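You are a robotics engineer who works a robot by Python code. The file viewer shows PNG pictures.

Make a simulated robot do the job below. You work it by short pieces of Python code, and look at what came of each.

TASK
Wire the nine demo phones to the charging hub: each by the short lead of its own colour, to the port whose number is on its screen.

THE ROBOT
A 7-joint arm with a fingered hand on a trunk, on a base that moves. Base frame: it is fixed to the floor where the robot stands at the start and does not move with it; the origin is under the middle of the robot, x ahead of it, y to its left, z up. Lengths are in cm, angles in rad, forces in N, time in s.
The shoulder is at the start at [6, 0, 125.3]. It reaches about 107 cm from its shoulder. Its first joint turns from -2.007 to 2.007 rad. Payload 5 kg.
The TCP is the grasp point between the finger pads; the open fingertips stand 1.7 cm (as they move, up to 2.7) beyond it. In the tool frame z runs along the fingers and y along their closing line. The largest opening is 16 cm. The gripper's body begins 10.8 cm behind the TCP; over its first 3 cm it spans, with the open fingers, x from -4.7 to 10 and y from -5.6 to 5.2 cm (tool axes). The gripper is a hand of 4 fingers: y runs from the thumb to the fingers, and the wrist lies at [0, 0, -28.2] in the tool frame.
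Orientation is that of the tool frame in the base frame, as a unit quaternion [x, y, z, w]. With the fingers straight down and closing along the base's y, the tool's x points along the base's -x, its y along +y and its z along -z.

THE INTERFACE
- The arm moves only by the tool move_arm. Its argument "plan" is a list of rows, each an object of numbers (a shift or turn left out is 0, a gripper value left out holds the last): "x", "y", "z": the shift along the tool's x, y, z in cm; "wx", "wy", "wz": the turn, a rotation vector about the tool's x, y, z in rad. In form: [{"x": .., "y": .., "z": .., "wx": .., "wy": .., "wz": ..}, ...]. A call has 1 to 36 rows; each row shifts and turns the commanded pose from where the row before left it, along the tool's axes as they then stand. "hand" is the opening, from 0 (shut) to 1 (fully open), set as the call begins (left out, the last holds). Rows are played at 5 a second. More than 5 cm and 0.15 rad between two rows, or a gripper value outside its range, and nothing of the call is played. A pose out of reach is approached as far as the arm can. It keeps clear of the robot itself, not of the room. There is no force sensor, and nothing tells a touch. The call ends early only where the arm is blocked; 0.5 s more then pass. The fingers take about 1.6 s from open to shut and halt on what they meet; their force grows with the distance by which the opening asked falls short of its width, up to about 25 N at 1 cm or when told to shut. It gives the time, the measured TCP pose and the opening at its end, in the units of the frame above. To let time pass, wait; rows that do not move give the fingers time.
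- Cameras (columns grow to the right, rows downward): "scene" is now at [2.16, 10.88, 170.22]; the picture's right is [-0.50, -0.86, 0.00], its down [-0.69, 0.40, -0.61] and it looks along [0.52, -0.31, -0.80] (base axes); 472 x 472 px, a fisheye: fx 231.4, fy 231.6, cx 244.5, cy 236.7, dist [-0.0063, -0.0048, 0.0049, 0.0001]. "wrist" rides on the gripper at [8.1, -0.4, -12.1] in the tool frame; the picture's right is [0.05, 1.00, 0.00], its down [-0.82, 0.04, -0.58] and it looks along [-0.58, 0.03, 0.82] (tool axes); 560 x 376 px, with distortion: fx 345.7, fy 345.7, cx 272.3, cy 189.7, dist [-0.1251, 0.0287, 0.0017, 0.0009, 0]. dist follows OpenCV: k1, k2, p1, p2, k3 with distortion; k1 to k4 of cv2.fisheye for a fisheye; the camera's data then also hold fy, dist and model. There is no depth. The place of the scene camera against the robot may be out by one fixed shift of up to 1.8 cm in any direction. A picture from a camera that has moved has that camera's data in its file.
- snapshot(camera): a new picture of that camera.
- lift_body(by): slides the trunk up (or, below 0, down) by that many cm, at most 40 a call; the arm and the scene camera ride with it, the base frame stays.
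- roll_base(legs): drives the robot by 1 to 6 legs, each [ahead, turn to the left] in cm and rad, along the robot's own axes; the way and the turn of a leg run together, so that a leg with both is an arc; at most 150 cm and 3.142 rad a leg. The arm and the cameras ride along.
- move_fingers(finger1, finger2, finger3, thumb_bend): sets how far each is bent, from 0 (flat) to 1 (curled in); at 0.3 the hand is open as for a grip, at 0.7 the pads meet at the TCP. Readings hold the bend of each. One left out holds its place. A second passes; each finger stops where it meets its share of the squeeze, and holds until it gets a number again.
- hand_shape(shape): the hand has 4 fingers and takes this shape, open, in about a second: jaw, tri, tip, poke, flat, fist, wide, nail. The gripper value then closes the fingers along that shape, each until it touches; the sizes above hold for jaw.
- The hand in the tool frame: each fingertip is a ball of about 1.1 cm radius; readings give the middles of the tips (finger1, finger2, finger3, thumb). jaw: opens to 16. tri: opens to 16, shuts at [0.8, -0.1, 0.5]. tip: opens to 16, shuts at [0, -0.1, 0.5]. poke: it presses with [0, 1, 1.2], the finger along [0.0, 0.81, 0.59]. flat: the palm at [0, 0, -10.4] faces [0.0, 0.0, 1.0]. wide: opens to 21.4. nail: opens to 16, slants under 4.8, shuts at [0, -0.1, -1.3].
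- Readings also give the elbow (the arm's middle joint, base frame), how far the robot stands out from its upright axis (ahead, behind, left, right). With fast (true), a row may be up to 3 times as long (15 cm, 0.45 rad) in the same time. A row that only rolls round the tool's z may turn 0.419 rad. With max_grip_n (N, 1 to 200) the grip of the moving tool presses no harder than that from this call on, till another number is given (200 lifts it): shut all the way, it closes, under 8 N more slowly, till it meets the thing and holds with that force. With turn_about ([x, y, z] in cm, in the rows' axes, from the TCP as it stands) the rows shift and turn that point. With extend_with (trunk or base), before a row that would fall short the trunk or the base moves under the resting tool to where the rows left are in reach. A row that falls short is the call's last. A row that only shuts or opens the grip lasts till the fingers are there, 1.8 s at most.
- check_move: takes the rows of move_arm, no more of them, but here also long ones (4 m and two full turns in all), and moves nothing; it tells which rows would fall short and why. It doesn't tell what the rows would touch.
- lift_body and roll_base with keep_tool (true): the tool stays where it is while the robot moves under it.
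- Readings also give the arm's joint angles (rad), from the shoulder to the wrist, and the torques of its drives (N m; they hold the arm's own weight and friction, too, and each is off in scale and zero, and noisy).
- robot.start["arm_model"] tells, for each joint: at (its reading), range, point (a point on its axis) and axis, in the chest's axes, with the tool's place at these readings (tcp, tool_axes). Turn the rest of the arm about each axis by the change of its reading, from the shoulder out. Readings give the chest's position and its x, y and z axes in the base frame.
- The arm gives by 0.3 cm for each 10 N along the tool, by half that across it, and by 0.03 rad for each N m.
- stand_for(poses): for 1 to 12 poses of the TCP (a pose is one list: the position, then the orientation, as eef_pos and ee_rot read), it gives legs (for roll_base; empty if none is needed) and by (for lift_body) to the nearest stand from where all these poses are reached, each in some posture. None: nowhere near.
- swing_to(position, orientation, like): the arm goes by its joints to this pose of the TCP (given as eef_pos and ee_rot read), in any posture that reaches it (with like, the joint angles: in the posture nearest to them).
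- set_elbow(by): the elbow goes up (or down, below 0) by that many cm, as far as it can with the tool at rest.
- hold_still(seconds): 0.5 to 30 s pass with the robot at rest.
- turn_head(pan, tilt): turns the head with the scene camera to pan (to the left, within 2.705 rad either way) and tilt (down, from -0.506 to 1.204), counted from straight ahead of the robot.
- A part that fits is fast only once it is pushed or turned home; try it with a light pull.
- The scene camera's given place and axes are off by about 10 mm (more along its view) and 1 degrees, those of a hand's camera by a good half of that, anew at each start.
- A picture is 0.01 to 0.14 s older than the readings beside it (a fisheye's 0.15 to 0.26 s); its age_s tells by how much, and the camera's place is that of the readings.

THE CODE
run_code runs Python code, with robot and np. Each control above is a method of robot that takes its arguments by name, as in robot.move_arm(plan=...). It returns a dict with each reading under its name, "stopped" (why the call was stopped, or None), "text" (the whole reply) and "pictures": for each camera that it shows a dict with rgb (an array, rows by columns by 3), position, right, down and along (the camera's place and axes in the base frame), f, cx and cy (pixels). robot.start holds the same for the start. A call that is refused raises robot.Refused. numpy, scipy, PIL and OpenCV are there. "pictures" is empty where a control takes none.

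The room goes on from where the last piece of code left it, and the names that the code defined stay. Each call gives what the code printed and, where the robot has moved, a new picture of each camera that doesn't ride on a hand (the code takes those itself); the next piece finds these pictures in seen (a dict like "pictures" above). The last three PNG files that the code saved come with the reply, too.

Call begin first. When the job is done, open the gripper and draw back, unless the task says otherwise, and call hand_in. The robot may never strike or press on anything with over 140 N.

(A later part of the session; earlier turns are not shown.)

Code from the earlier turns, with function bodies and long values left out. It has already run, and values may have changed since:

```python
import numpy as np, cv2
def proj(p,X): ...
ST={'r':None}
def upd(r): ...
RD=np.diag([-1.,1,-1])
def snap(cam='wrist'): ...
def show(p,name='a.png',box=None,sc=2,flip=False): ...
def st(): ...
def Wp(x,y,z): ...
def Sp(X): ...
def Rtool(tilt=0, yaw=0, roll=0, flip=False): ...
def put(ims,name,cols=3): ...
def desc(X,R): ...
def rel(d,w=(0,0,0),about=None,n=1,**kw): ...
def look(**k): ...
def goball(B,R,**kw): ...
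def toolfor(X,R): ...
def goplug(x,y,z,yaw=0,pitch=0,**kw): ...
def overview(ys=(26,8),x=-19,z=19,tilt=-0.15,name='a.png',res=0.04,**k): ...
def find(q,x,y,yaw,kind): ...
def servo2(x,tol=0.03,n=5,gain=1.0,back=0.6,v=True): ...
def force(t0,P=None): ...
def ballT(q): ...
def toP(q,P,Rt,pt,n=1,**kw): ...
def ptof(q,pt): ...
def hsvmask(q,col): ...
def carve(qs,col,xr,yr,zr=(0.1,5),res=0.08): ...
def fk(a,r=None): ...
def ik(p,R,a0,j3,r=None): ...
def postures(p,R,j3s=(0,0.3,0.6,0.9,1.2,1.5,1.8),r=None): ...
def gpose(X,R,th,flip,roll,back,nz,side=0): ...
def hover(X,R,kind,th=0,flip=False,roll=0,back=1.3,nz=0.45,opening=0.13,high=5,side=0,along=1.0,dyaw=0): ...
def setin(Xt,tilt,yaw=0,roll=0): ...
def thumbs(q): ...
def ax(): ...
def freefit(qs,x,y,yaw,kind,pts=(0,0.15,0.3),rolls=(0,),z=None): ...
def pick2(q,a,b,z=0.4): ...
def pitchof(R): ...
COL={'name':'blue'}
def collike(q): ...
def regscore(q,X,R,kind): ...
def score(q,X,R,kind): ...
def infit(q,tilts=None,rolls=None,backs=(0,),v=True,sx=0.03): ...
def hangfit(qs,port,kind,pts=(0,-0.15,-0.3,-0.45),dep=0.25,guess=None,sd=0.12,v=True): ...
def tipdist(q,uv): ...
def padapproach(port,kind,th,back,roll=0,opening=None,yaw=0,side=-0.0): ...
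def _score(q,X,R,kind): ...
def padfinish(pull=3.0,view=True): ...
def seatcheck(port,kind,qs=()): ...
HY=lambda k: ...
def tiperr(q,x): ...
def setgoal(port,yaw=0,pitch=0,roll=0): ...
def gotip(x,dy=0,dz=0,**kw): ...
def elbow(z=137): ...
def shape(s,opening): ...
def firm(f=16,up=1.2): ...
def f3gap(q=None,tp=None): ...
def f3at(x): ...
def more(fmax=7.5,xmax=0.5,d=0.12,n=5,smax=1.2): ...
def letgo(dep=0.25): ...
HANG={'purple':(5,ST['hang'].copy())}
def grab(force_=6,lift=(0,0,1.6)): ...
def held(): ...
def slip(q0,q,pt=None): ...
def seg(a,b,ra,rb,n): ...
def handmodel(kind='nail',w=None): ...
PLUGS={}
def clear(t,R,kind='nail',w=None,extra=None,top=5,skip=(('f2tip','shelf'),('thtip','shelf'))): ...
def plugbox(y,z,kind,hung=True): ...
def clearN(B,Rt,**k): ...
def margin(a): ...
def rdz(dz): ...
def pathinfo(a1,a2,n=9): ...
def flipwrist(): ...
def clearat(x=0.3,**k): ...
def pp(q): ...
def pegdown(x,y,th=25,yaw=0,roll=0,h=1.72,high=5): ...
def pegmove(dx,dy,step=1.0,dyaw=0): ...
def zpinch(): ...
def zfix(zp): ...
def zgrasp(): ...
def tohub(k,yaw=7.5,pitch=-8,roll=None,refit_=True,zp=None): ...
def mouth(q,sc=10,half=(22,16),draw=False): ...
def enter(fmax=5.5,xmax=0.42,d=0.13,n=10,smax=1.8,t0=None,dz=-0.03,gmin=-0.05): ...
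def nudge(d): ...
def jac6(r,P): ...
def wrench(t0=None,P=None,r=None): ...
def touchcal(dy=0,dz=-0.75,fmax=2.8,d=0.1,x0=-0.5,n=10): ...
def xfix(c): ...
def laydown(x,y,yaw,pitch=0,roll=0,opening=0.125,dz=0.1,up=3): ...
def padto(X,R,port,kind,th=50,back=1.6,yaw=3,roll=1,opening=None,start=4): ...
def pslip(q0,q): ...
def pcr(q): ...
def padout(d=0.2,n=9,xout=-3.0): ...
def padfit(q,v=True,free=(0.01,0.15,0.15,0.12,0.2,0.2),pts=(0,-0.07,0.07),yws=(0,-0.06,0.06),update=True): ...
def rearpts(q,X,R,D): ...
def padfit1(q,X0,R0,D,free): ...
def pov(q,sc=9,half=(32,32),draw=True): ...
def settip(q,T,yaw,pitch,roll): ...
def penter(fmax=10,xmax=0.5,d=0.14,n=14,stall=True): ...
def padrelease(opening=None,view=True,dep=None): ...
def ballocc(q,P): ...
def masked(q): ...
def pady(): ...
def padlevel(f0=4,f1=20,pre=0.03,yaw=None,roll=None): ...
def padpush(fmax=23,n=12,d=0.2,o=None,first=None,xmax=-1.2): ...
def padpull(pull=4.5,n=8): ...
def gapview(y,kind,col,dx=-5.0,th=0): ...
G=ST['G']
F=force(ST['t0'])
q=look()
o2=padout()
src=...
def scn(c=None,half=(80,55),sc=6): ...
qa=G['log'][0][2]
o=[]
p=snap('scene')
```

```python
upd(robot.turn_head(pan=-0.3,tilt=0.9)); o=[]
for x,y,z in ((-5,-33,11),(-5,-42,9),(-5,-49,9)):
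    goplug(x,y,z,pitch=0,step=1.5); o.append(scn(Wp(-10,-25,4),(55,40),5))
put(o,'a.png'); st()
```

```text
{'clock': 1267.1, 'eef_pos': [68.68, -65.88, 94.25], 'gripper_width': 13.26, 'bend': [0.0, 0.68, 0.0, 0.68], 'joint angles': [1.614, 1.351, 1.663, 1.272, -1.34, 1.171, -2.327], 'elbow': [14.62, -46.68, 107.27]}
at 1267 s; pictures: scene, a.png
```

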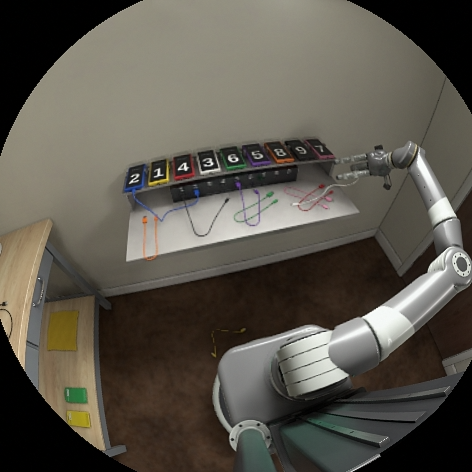

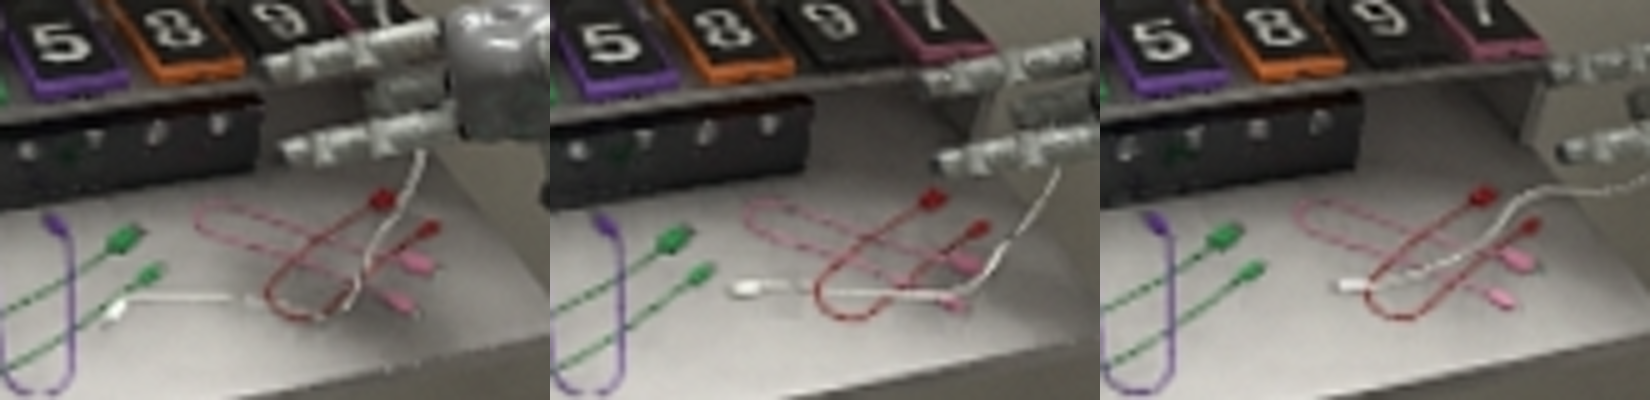

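```python
o=[]
for x,y,z in ((-5,-54,10),(-5,-50,22),(-5,-40,34),(-5,-30,44)):
    goplug(x,y,z,pitch=0,step=1.5 if z<30 else 2.5); o.append(scn(Wp(-10,-25,10),(55,50),4))
put(o,'a.png',cols=4); st()
```

```text
{'clock': 1274.8, 'eef_pos': [70.86, -47.29, 129.34], 'gripper_width': 13.26, 'bend': [0.0, 0.68, 0.0, 0.68], 'joint angles': [1.457, 0.81, 1.847, 1.019, -1.255, 1.607, -2.197], 'elbow': [20.38, -36.32, 126.24]}
at 1275 s; pictures: scene, a.png
```

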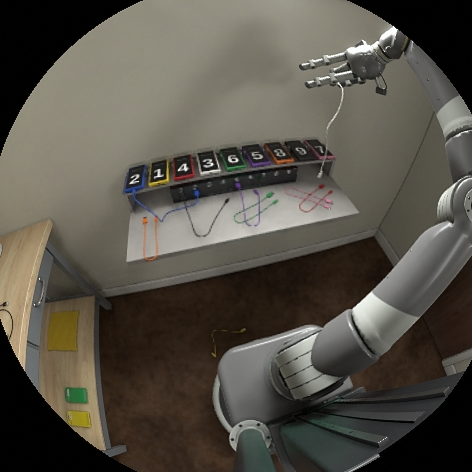

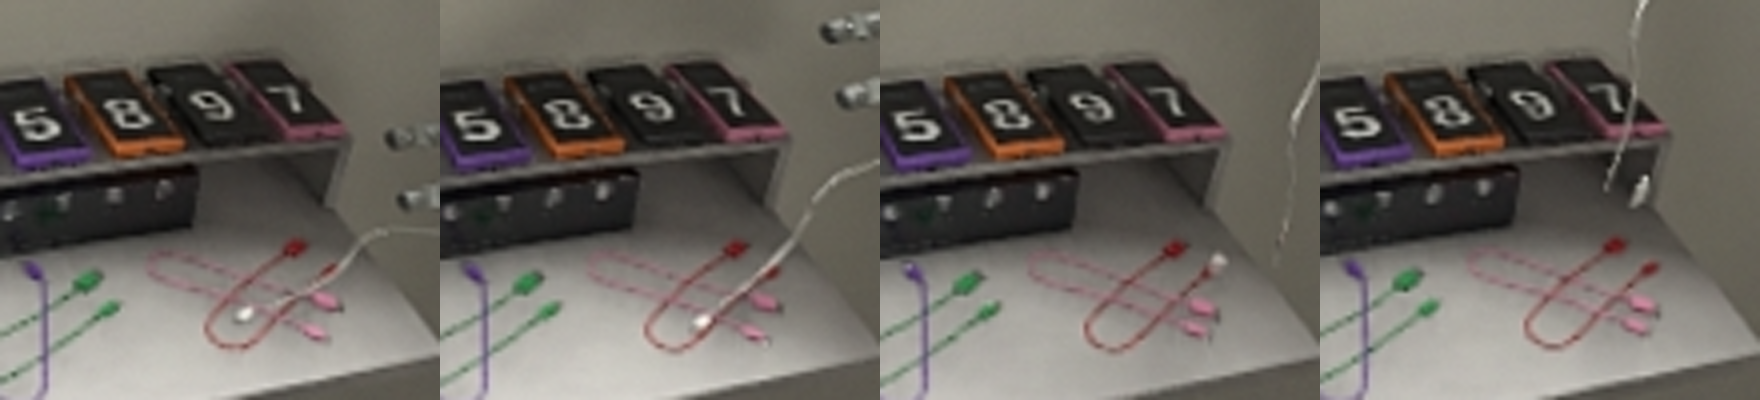

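```python
upd(robot.turn_head(pan=0.15,tilt=0.85)); goplug(-5,-25,46,step=2.5); goplug(-4,0,46,step=3); goplug(-4,25.5,45,step=3); upd(robot.hold_still(seconds=2)); o=[scn(Wp(-10,22,18),(55,70),4)]
goplug(-4,25.5,39,step=1.5); upd(robot.hold_still(seconds=1)); o.append(scn(Wp(-10,22,18),(55,70),4)); put(o,'a.png'); st(); print(pslip(G['qfree'],look()))
```

```text
{'clock': 1288.9, 'eef_pos': [78.56, 7.81, 124.35], 'gripper_width': 13.25, 'bend': [0.0, 0.68, 0.0, 0.68], 'joint angles': [0.719, 0.349, 1.564, 1.424, -1.251, 1.297, -1.07], 'elbow': [28.0, -16.05, 135.29]}
[9. 9. 0.]
at 1289 s; pictures: scene, a.png
```

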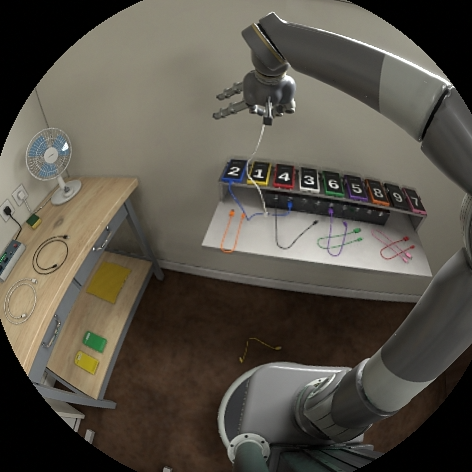

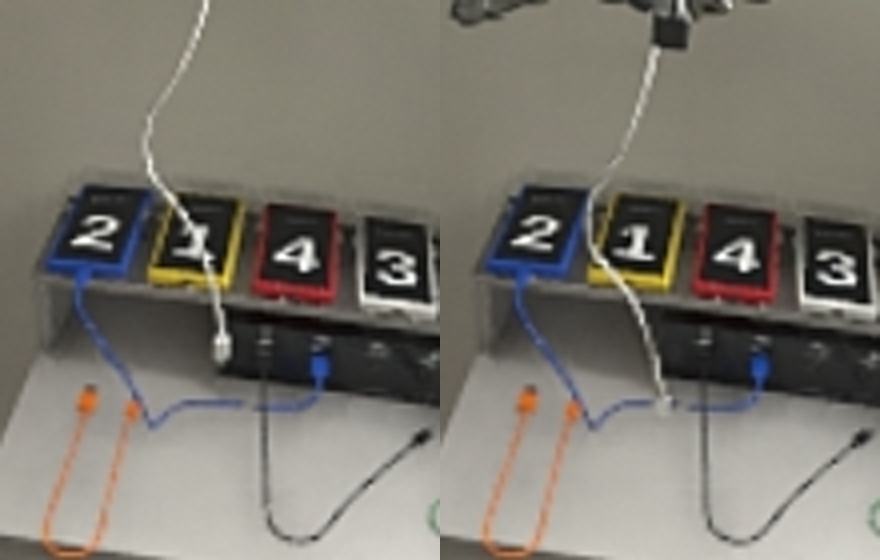

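```python
o=[pcr(G['qfree']),pcr(ST['q'])]; put(o,'c.png'); o=[]
for x,y,z in ((-6.5,25.5,37.5),(-8,25.5,34),(-12,25,29),(-15,21,23)):
    goplug(x,y,z,step=1.5); o.append(scn(Wp(-12,22,6),(50,45),4))
put(o,'a.png',cols=4); st()
```

```text
{'clock': 1294.3, 'eef_pos': [66.93, 4.59, 108.36], 'gripper_width': 13.25, 'bend': [0.0, 0.68, 0.0, 0.68], 'joint angles': [1.36, 0.499, 2.194, 2.138, -1.487, 1.086, -0.543], 'elbow': [21.23, -24.99, 133.69]}
at 1294 s; pictures: scene, c.png, a.png
```

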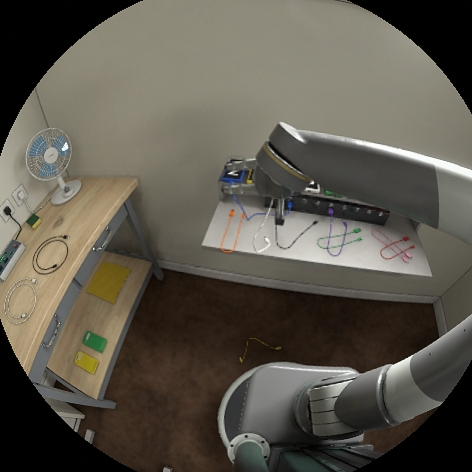

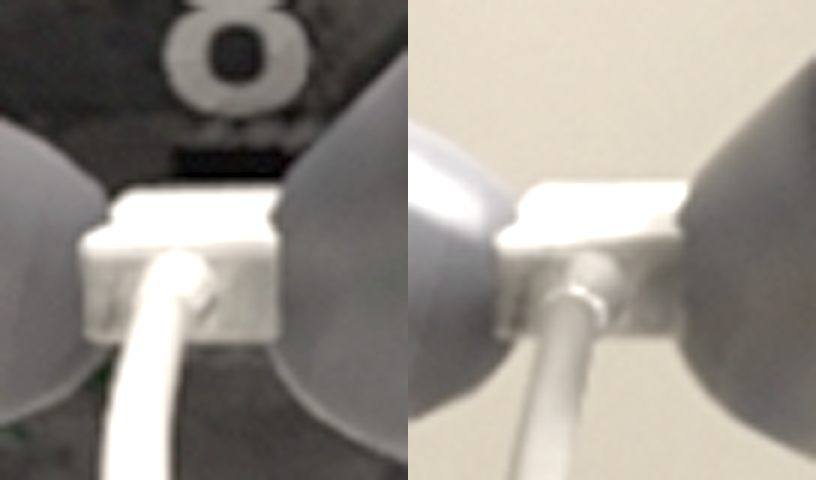

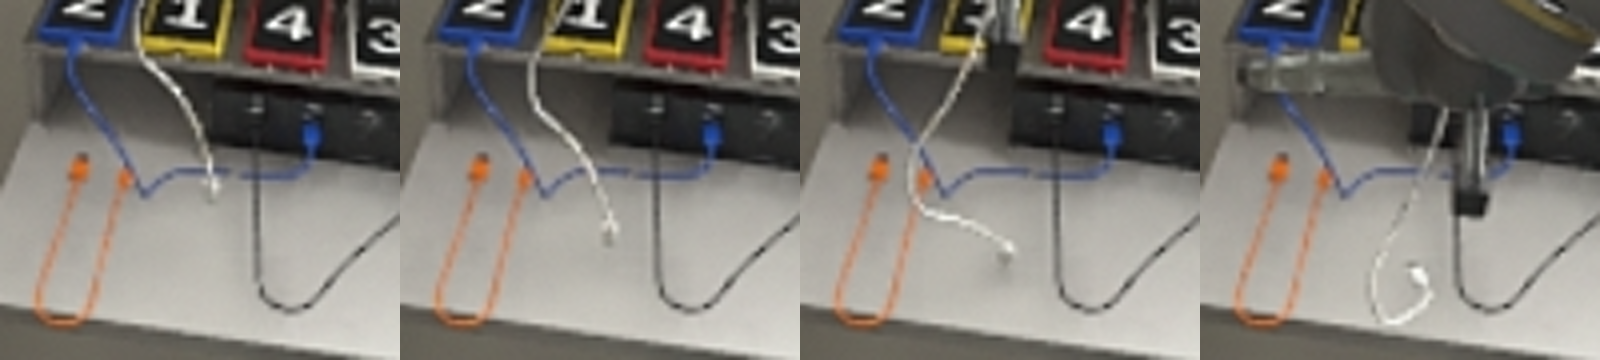

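```python
o=[]
for x,y,z in ((-12,17,18),(-8,13,13),(-5,10.4,8.5)):
    goplug(x,y,z,step=1.5); o.append(scn(Wp(-12,20,4),(50,40),5))
put(o,'a.png'); st(); q=look(); show(q,'b.png',flip=True)
```

```text
{'clock': 1301.5, 'eef_pos': [75.69, -6.9, 93.85], 'gripper_width': 13.25, 'bend': [0.0, 0.68, 0.0, 0.68], 'joint angles': [1.136, 0.571, 1.532, 2.213, -1.852, 0.672, -0.243], 'elbow': [26.63, -27.8, 131.06]}
at 1301 s; pictures: scene, a.png, b.png
```

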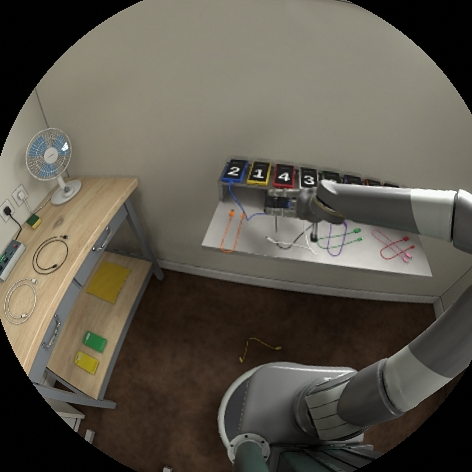

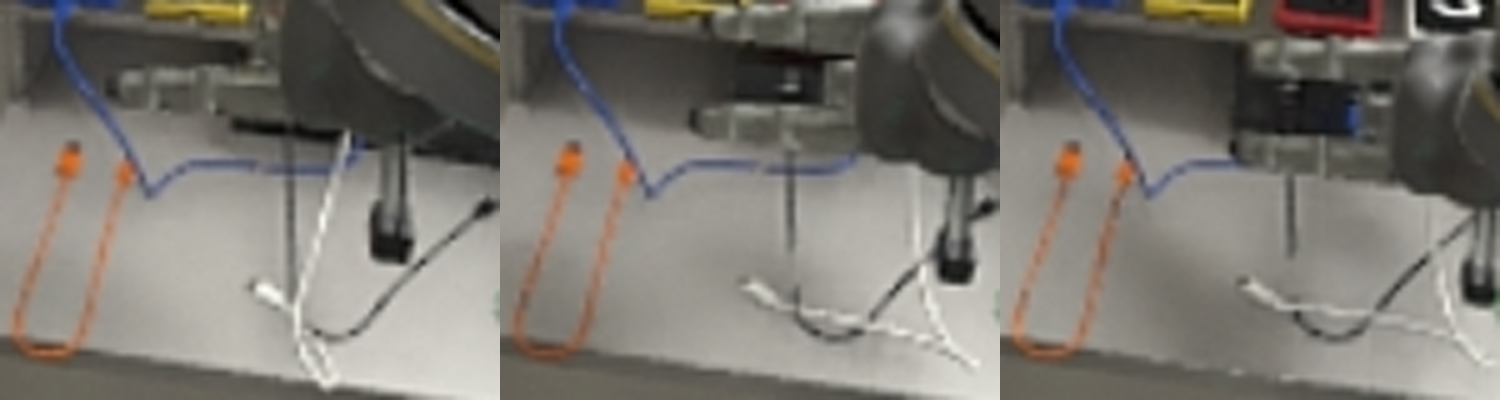

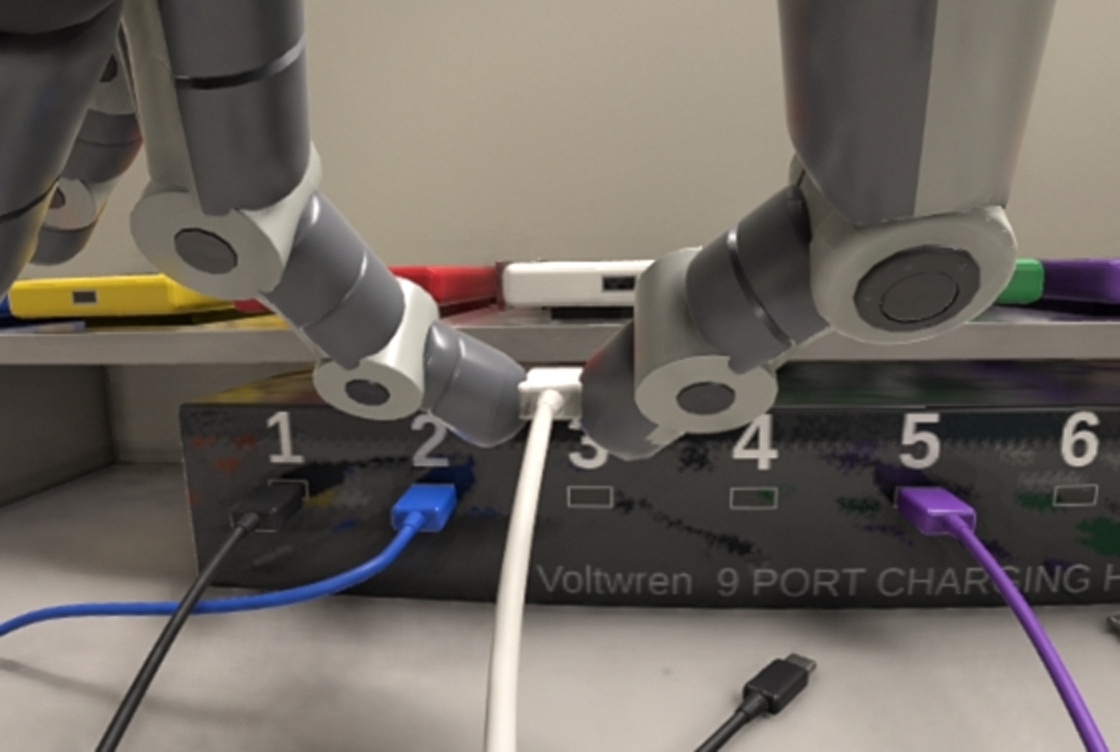

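```python
setgoal((HY(3),4.0),0,-0.5,0); Rg=G['Rg']; t,Rt=toolfor(Wp(0.85,HY(3),4)-Rg[:,0]*0.91,Rg); print(desc(t,Rt@RD),clear(t,Rt,'tip',0.9))
gotip(-1.6,dz=0.3,step=2); gotip(-1.0); q=servo2(-0.35,tol=0.05,n=3); print(pslip(G['qfree'],q)); put([pcr(G['qfree']),pcr(q)],'c.png'); put([pov(G['qfree']),pov(q)],'a.png')
```

```text
pos [-1.883 10.248  4.29 ] yaw 1.0 pitch(down+) -46.4 roll 4.4 [(0.27, 'thtip', 'hub'), (0.47, 'f2', 'H2'), (0.47, 'f2tip', 'H2'), (0.52, 'f2tip', 'hub'), (0.8, 'f2', 'H2r')]
  servo 0 lm 9 tip [-1.    10.502  4.007] rot [-0.1  0.3  0. ]
  servo 1 lm 11 tip [-0.346 10.344  4.011] rot [-0.1  0.2  0.1]
  servo 2 lm 11 tip [-0.327 10.38   4.069] rot [-0.1  0.3  0.1]
  servo 3 lm 10 tip [-0.242 10.524  3.859] rot [-0.1  0.3  0. ]
[-0.422  0.266  0.98 ]
at 1307 s; pictures: scene, c.png, a.png
```

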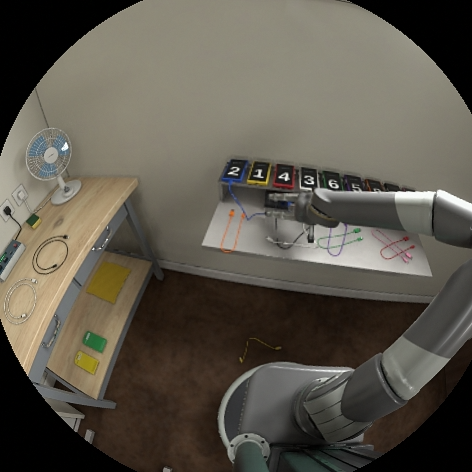

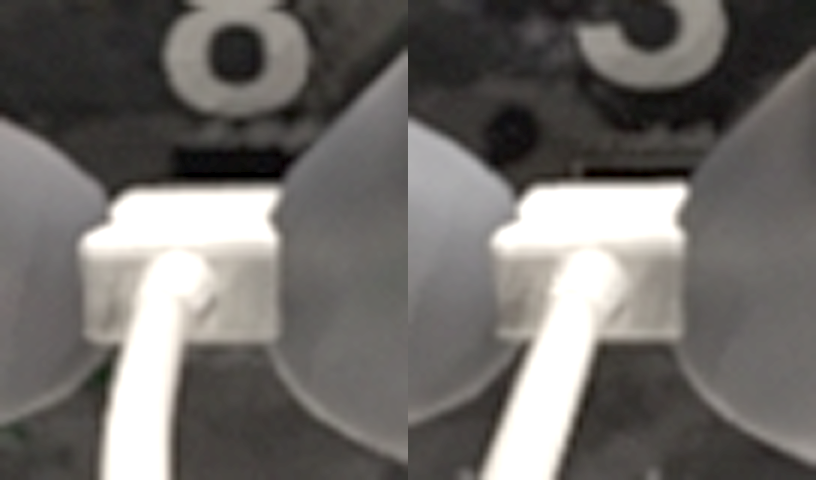

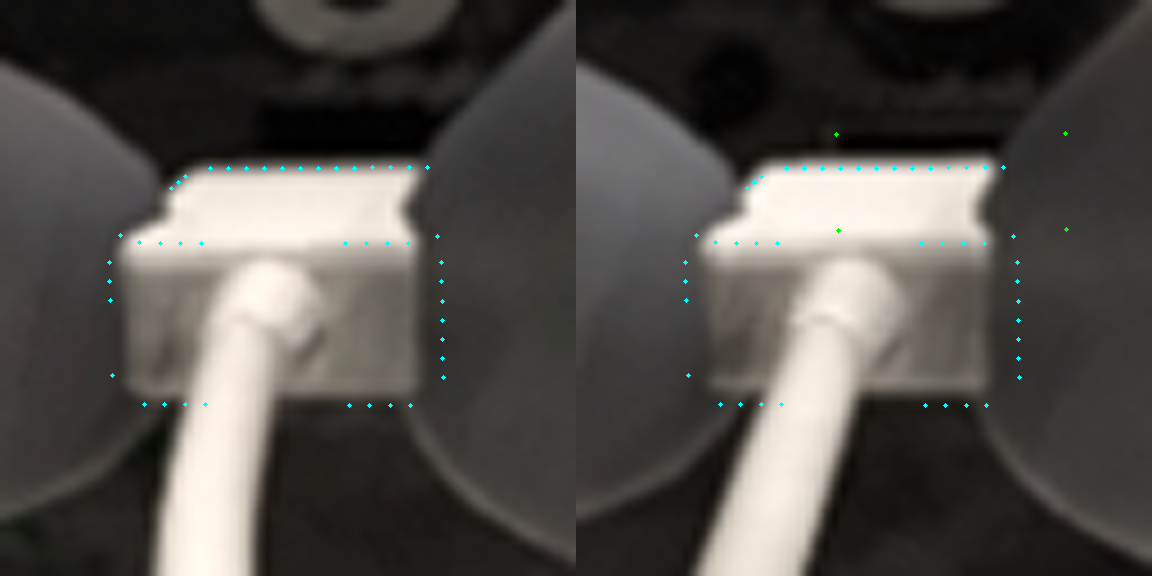

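```python
G['port']=(HY(3),3.98); q=servo2(-0.4,tol=0.06,n=6)
d=tiperr(q,0)[0]
if abs(d[1:]).max()<0.09: q=penter(fmax=9,xmax=0.5)
```

```text
servo 0 lm 10 tip [-0.242 10.524  3.859] rot [-0.1  0.3  0. ]
  servo 1 lm 11 tip [-0.516 10.332  4.134] rot [-0.1  0.2  0.1]
  servo 2 lm 10 tip [-0.302 10.423  3.928] rot [-0.1  0.2  0. ]
 enter lm 10 tip [-0.173 10.332  4.024] ball -2.5457833564442485 F [ 0.5  0.2 -0.3] slip [-0.1 -0.1  1. ]
 enter lm 10 tip [-0.032 10.366  3.914] ball -2.4051613226992714 F [-0.4 -0.1  0.1] slip [-0.2 -0.1  1. ]
 enter lm 9 tip [ 0.07  10.342  3.926] ball -2.303073034564969 F [ 1.8 -0.5 -0.5] slip [-0.2 -0.2  1. ]
 enter lm 9 tip [ 0.093 10.346  3.926] ball -2.279586680480531 F [ 3.5  0.4 -1.3] slip [ 0.1 -0.2  1. ]
 enter lm 10 tip [ 0.192 10.37   3.947] ball -2.1805679366206694 F [ 4.8  1.  -0.1] slip [ 0.3 -0.1  1. ]
 enter lm 10 tip [ 0.26  10.382  3.902] ball -2.1129241285142233 F [5.2 1.2 0.9] slip [ 0.3 -0.4  1. ]
 enter lm 10 tip [ 0.387 10.357  3.863] ball -1.985910071968048 F [7.4 0.8 0.4] slip [-0.  -0.8  1. ]
 enter lm 10 tip [ 0.433 10.38   3.898] ball -1.9393436200217302 F [8.  1.3 1.8] slip [ 0.5 -0.6  1. ]
 enter lm 10 tip [ 0.499 10.347  3.907] ball -1.8734213337980539 F [9.1 0.2 1.9] slip [ 0.2 -0.7  1. ]
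at 1313 s; pictures: scene, a.png
```

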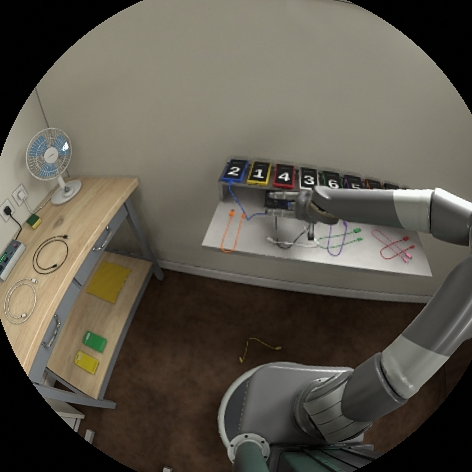

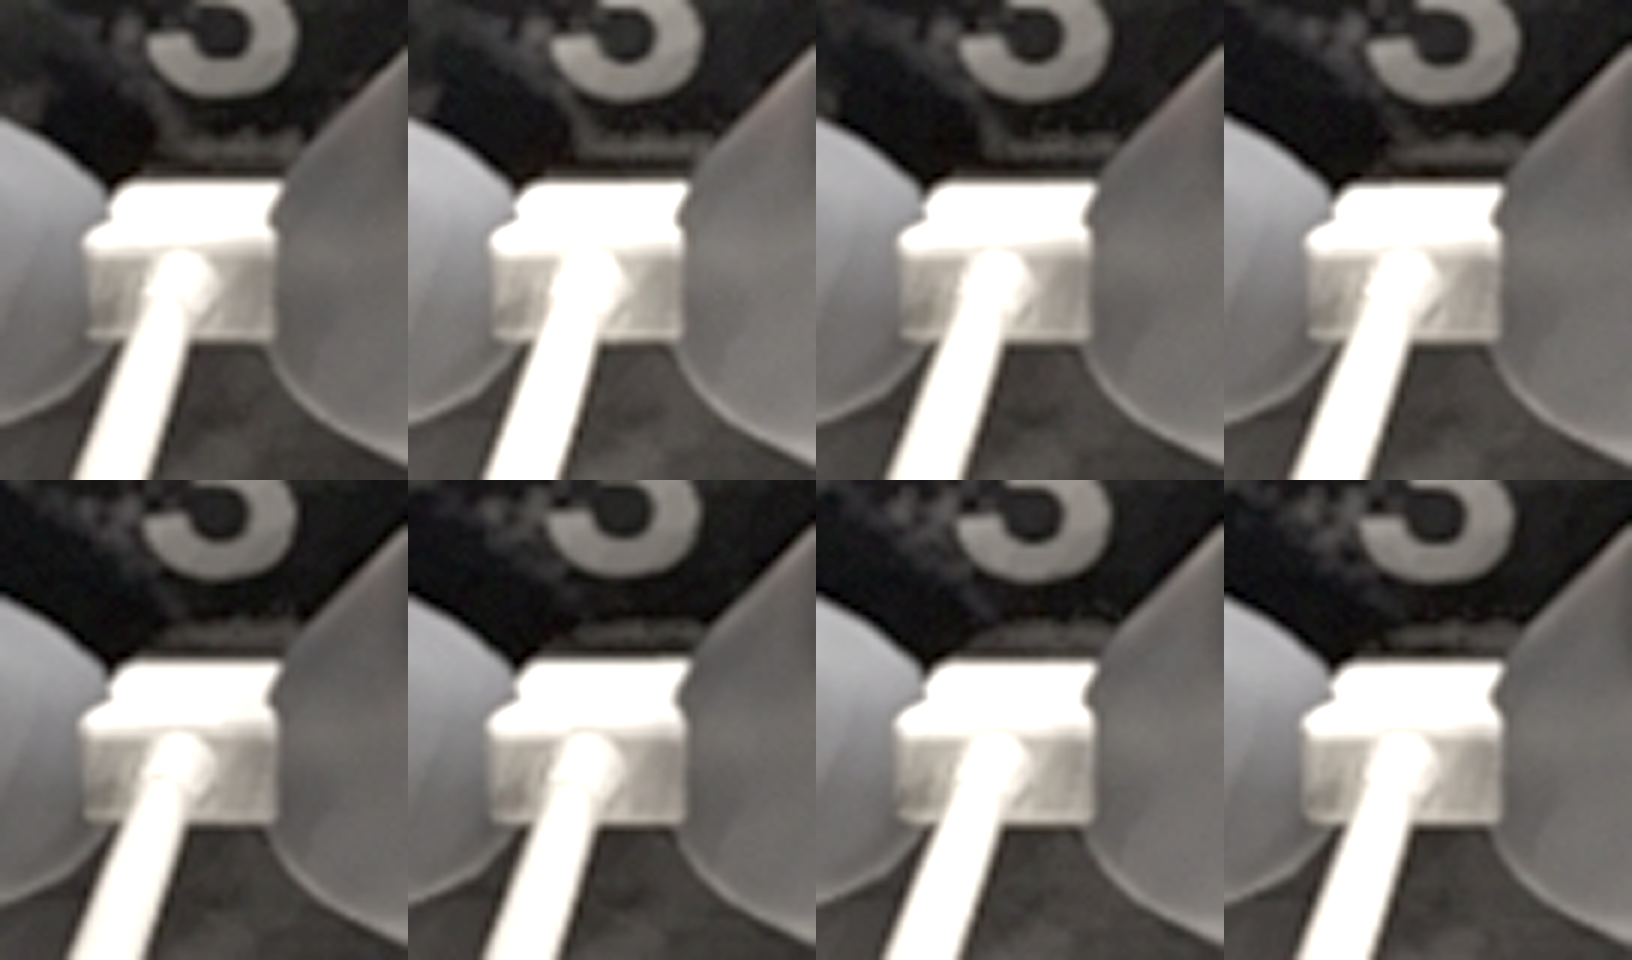

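```python
G['port']=(HY(3),3.98); o=padpush(fmax=22,d=0.2,n=8); put(o[-4:],'c.png',cols=4)
L=ST['log']
if L[-1][1]>20 and L[-1][0]>-1.65:
    padpull(); X,R=padrelease(); PLUGS['H3']=plugbox(HY(3),4,'B',False); HANG.pop('white',None)
```

```text
push lm 10 [-1.765 10.284  3.898] F [13.2  1.6  1.8] slip [0.7 0.3 1. ] f3 1.24
 push lm 10 [-1.567 10.285  3.943] F [15.   2.2  0.6] slip [1.2 0.8 1. ] f3 1.08
 push lm 8 [-1.519 10.317  3.959] F [16.3  2.1  3.3] slip [0.7 0.7 1. ] f3 1.16
 push lm 10 [-1.527 10.414  3.96 ] F [22.7  1.7  1.1] slip [-1.8  0.6  1. ] f3 1.2
 back -0.7 [-1.626 10.393  3.982] F [ 9.8 -0.1 -0.3]
 back -0.47 [-1.691 10.361  3.978] F [-4.6 -1.8  1.8]
hang depth 0.78 pos [-0.128 10.352  4.024] yaw 3.3 pitch(down+) -0.6 roll 2.0 9.31
at 1321 s; pictures: scene, c.png, a.png, b.png
```

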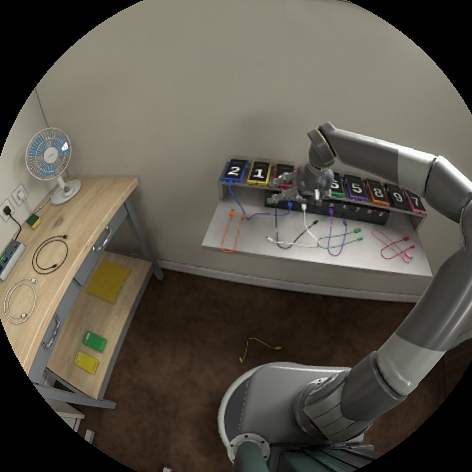

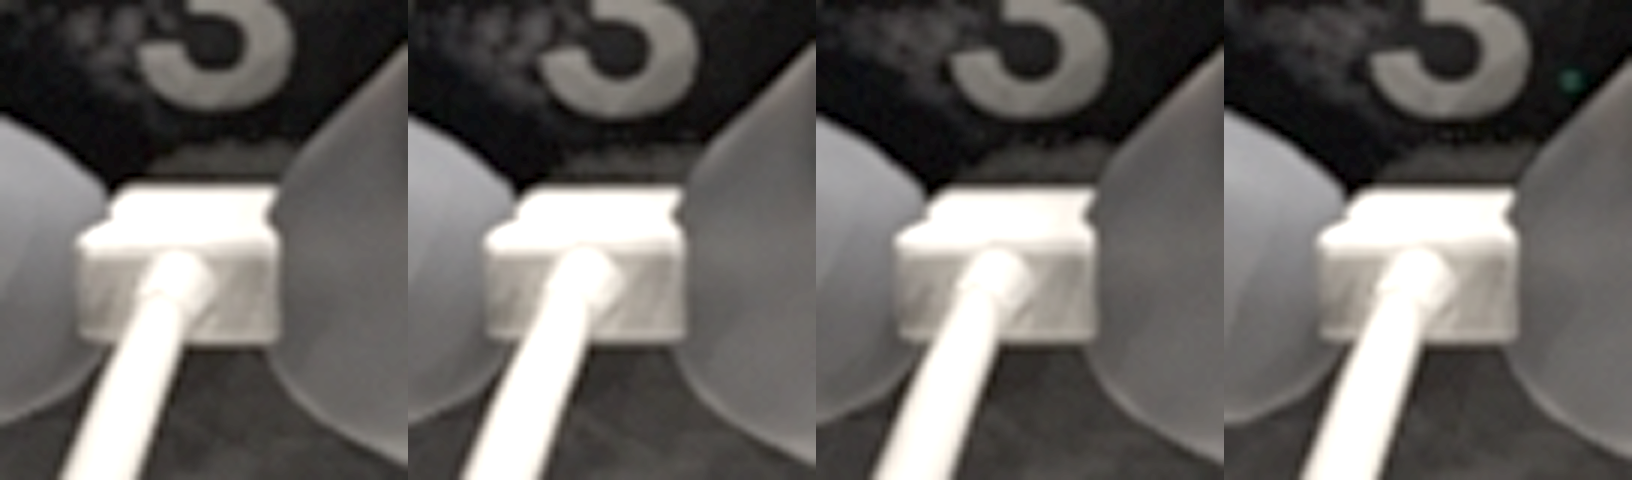

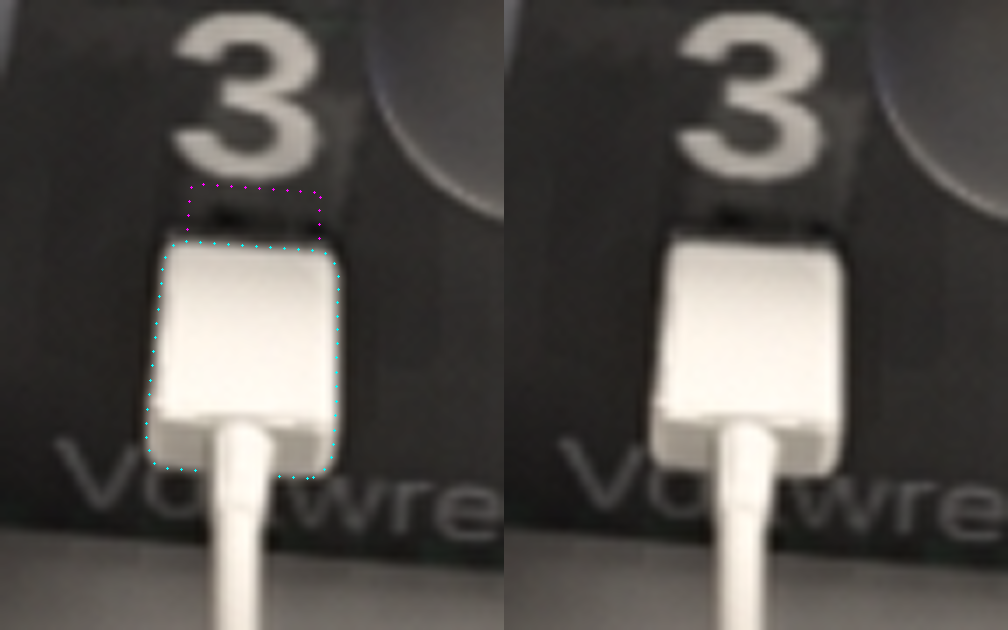

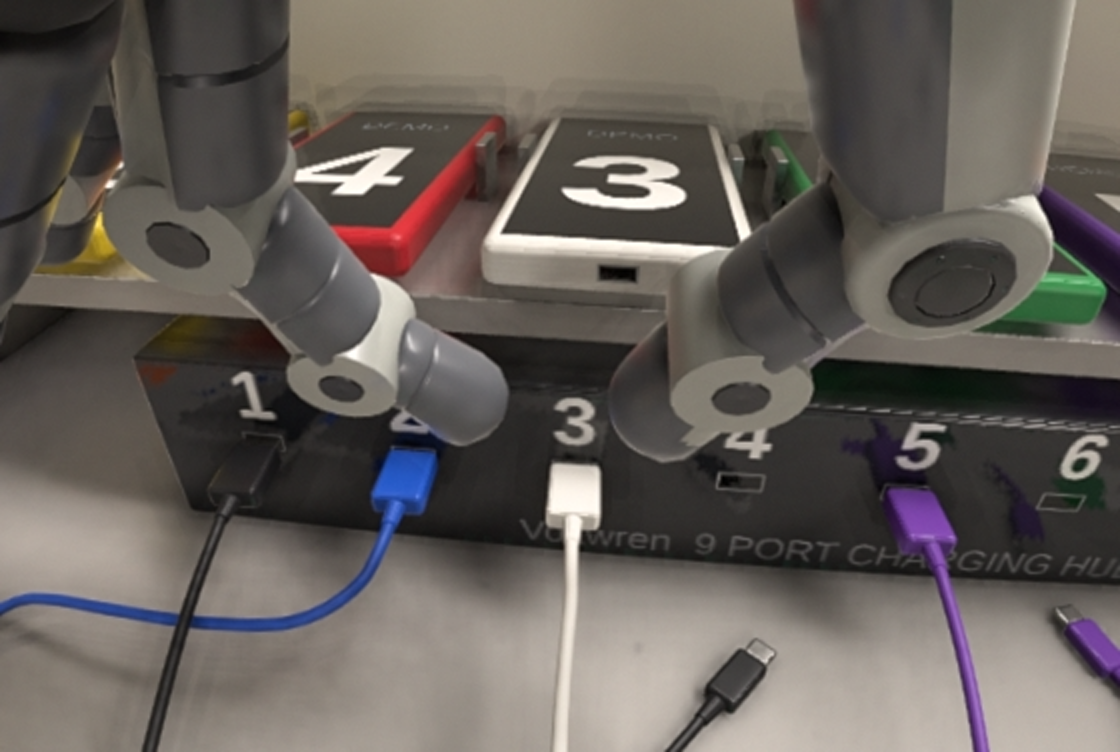

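```python
rel((-5,0,5),n=2); qs=overview(ys=(24,6,-12,-30),res=0.05); st()
```

```text
{'clock': 1332.9, 'eef_pos': [59.02, -45.47, 104.16], 'gripper_width': 2.09, 'bend': [0.03, 0.71, 0.04, 0.55], 'joint angles': [1.192, 0.66, 1.101, 1.216, -1.353, 2.149, -2.498], 'elbow': [26.3, -32.17, 128.16]}
at 1333 s; pictures: scene, a.png
```

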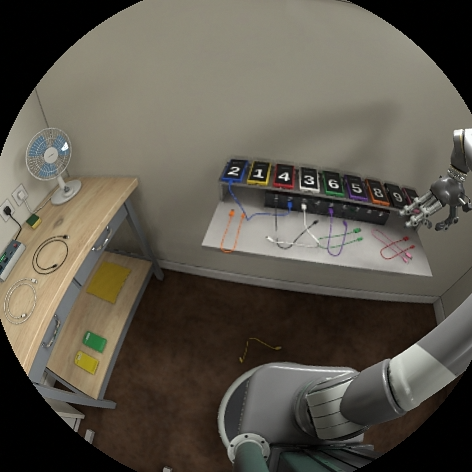

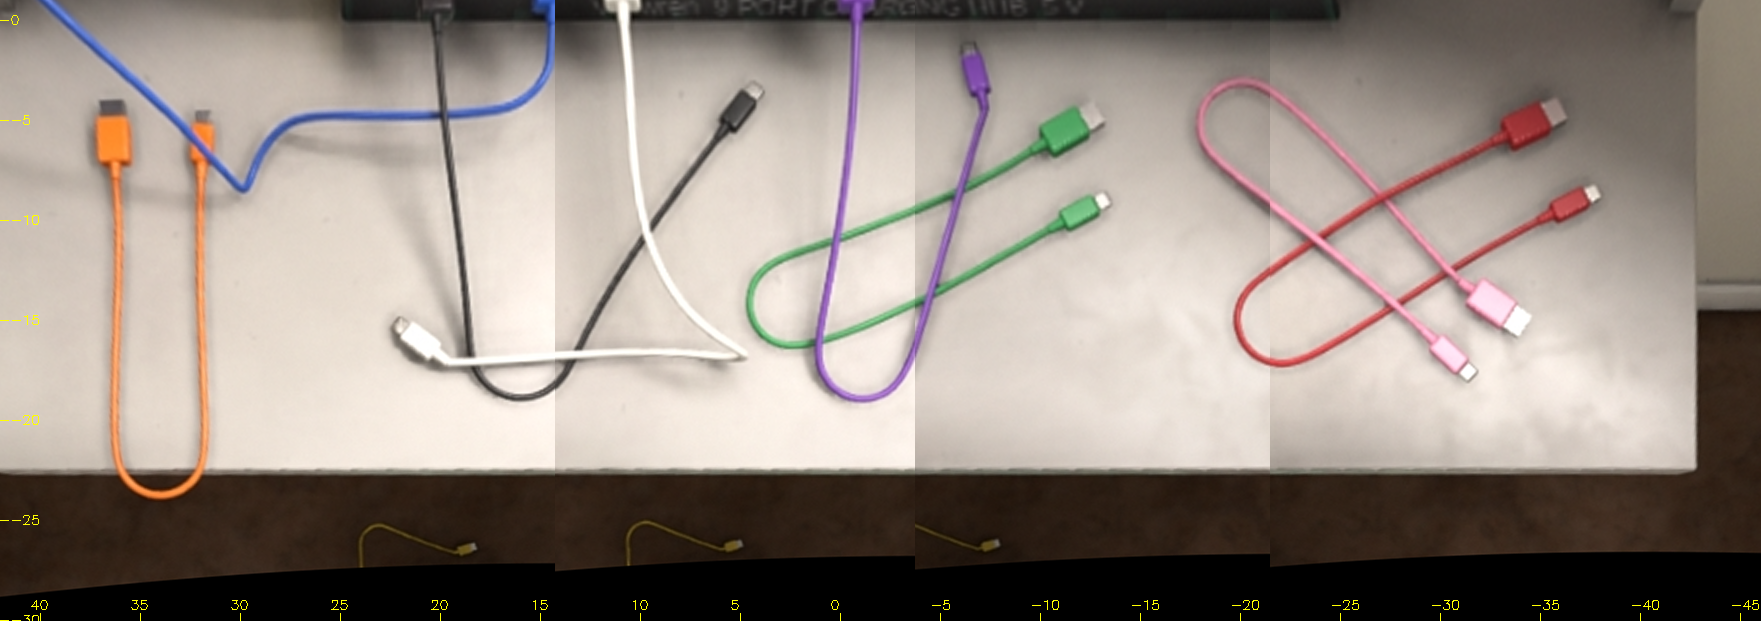

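```python
goball(Wp(-11,-12,12),Rtool(np.radians(12),np.radians(5),0)); elbow(126)
q=pegdown(-7.7,-11.4,th=12,yaw=5,h=1.76); o=[q['rgb'][::-1,::-1]]
for dx,dy in ((-3.5,-0.3),(-3.5,0),(-3.3,0.5)):
    q=pegmove(dx,dy); o.append(q['rgb'][::-1,::-1])
put(o,'a.png',cols=2)
```

```text
goto err [-0.36 -0.09 -0.21] 0.009
 peg 5 [ -7.75  -11.374   2.025] [ 0.3  0.1 -0.7]
 peg 6 [ -7.77  -11.384   1.809] [ 0.   0.3 -0.3]
 peg 6 [-11.294 -11.621   1.773] [ 0.1  0.3 -2.1]
 peg 4 [-14.777 -11.691   1.719] [ 1.4  0.9 -5.3]
 peg 2 [-17.941 -11.116   1.716] [ 1.5  0.4 -7.2]
at 1344 s; pictures: scene, a.png
```

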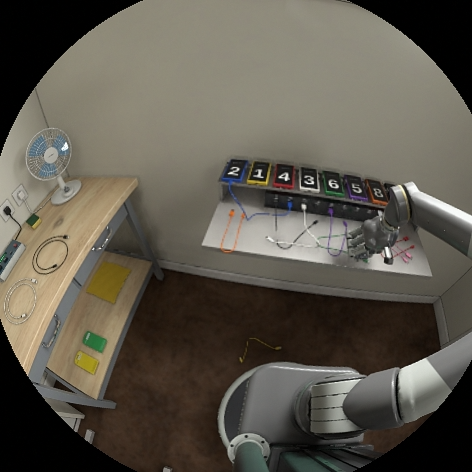

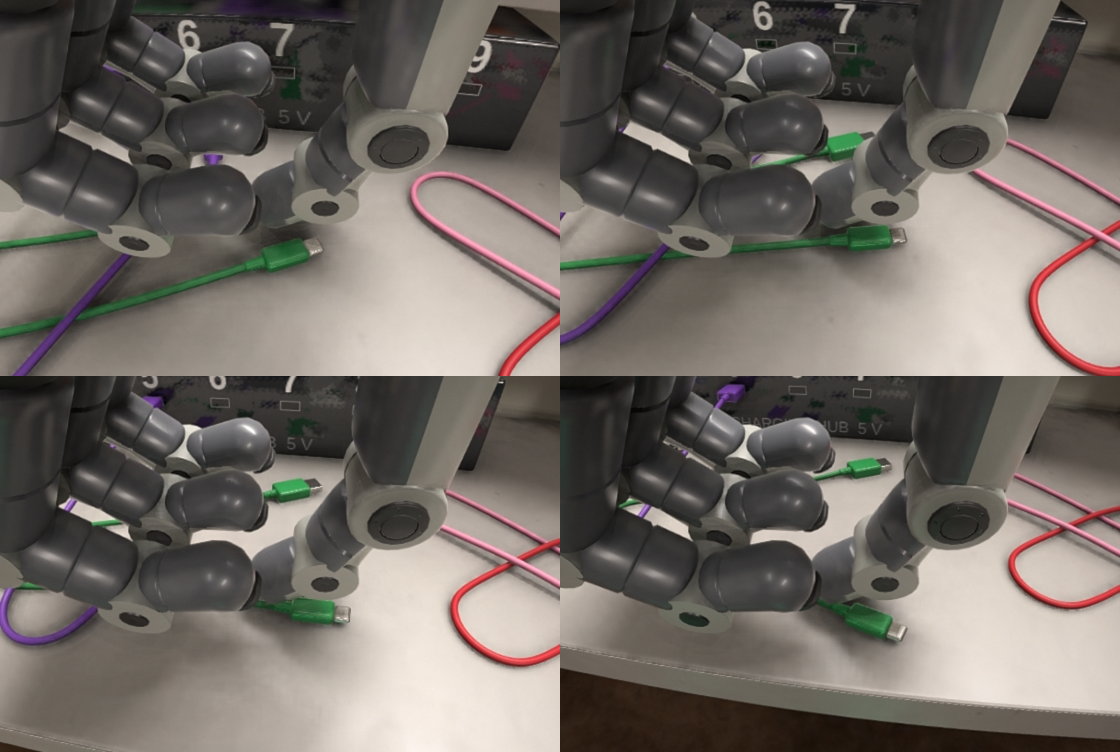

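```python
rel((0.5,0,3),n=2); q=look(); o=[q['rgb'][::-1,::-1]]
q=pegdown(-3.4,-10.9,th=25,yaw=15,h=1.78,high=4); o.append(q['rgb'][::-1,::-1])
for dx,dy,dyw in ((-3.5,-1.0,-5),(-3.5,-0.7,-5)):
    q=pegmove(dx,dy,dyaw=dyw); o.append(q['rgb'][::-1,::-1])
put(o,'a.png',cols=2)
```

```text
peg 7 [ -3.489 -10.862   2.12 ] [-1.  -0.1  1.3]
 peg 5 [ -3.466 -10.952   1.699] [ 0.7  0.4 -0.9]
 peg 6 [ -7.021 -11.933   1.672] [ 2.5  0.3 -5.1]
 peg 1 [-10.658 -12.533   1.757] [ 3.5 -0.3 -5.9]
at 1351 s; pictures: scene, a.png
```

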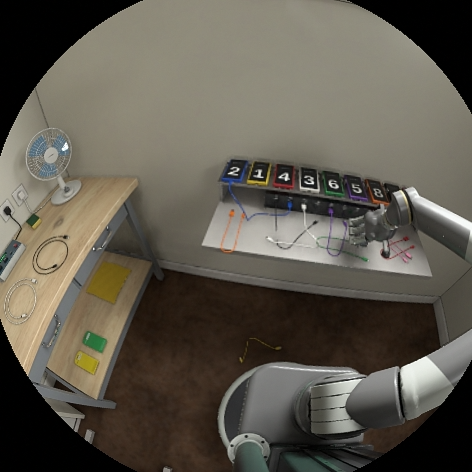

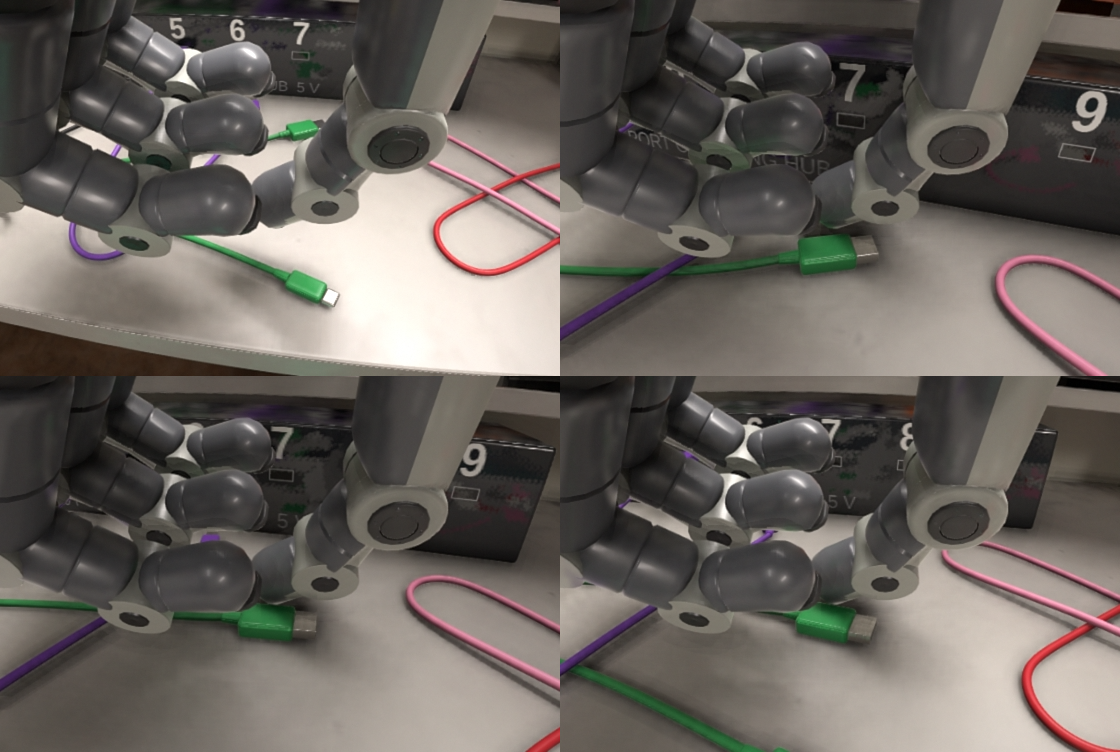

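```python
rel((0,0,0.1)); q=pegmove(-3.7,-0.4); rel((0.5,0,3),n=2); rel((0,0,5),n=2); qs=overview(ys=(-10,),res=0.04,y0=-40,y1=14)
```

```text
peg 1 [-14.165 -12.979   1.733] [  5.1  -0.5 -12. ]
at 1361 s; pictures: scene, a.png
```

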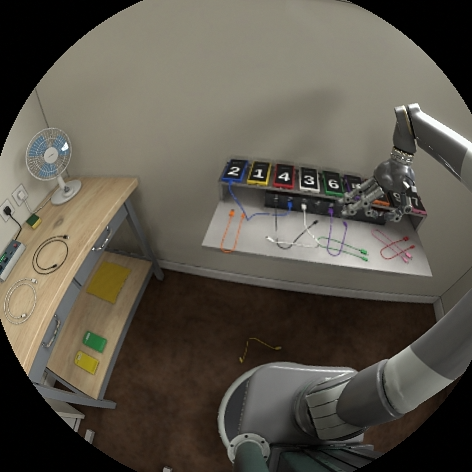

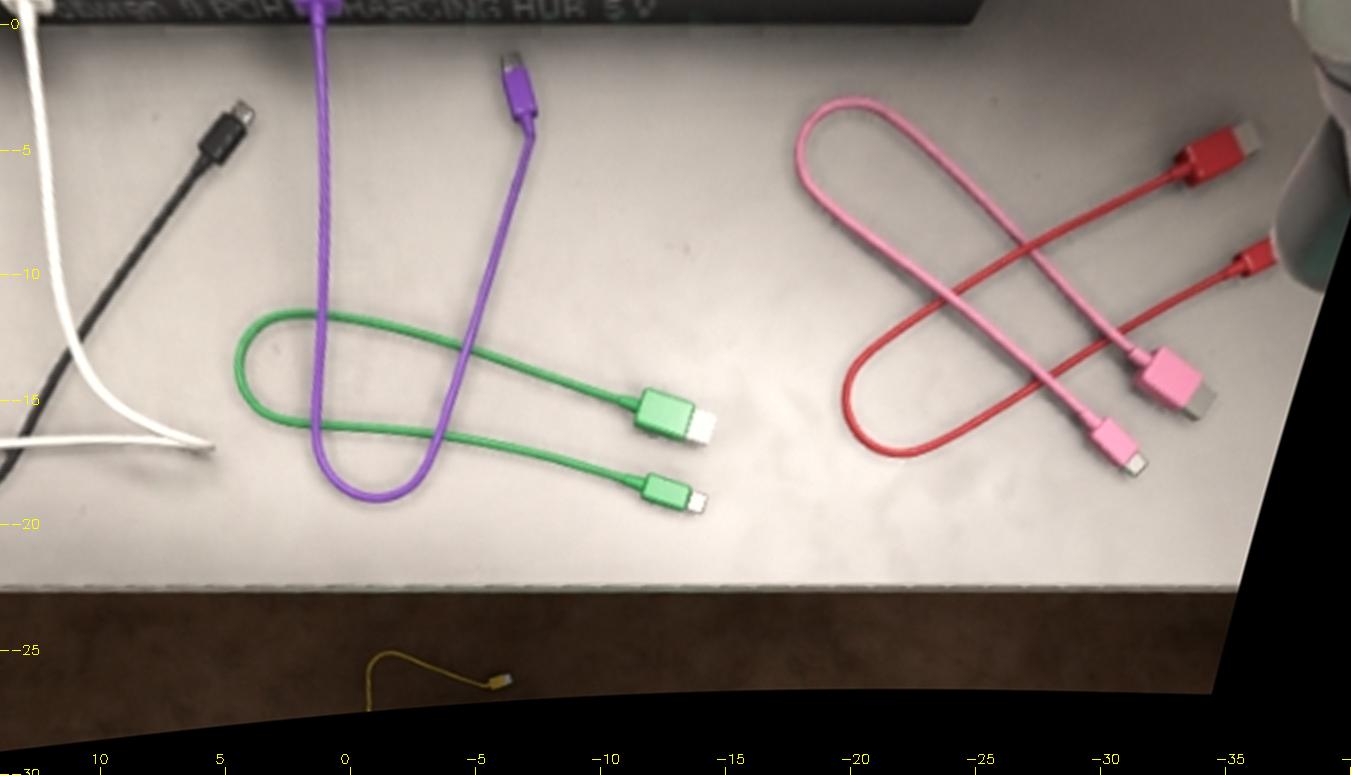

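```python
COL['name']='green'; PLUGS['H5r']=((-3.4,-0.3,3.65),(-2.3,0.3,4.3)); PLUGS['H5c']=((-5,-0.25,3.2),(-3.4,0.25,4.1))
Xg,Rg_=find(qs[0],-15.9,-13.6,-106,'B'); ST['G']=dict(dyaw=0); print(clearN(*gpose(Xg,Rg_,14,False,0.8,1.65,0.52)))
goball(Wp(-17,-13,15),Rtool(np.radians(10),np.radians(-50),0)); elbow(126)
X,R=hover(Xg,Rg_,'B',th=14,roll=0.8,back=1.65,nz=0.52,opening=0.115,high=4.5); st()
```

```text
found pos [-15.966 -13.591   0.4  ] yaw -108.1 pitch(down+) 1.3 roll -0.0 2.64
[(0.23, 'f1', 'shelf'), (1.12, 'th', 'shelf'), (1.28, 'f2', 'shelf'), (1.62, 'f1', 'hub'), (1.68, 'f3', 'shelf')]
far  pos [-16.021 -13.834   0.368] yaw -107.8 pitch(down+) -0.2 roll 0.7 6.11
near pos [-16.028 -13.652   0.341] yaw -108.3 pitch(down+) 1.2 roll 0.1 6.01
hover lm 0 N [-15.506 -12.294   1.281] tq [-19.82, 9.54, -7.03, -0.31, -0.02, -0.09] f2 [1.9, -1.11] th [-2.17, -1.38] idle [12.4, -1.54] [12.17, -1.19] w 1.75
{'clock': 1367.7, 'eef_pos': [64.54, -28.46, 86.29], 'gripper_width': 1.75, 'bend': [0.01, 0.71, 0.03, 0.56], 'joint angles': [1.094, 0.904, 1.4, 1.796, -1.655, 1.784, 0.358], 'elbow': [30.96, -36.33, 121.84]}
at 1368 s; pictures: scene, a.png, b.png
```

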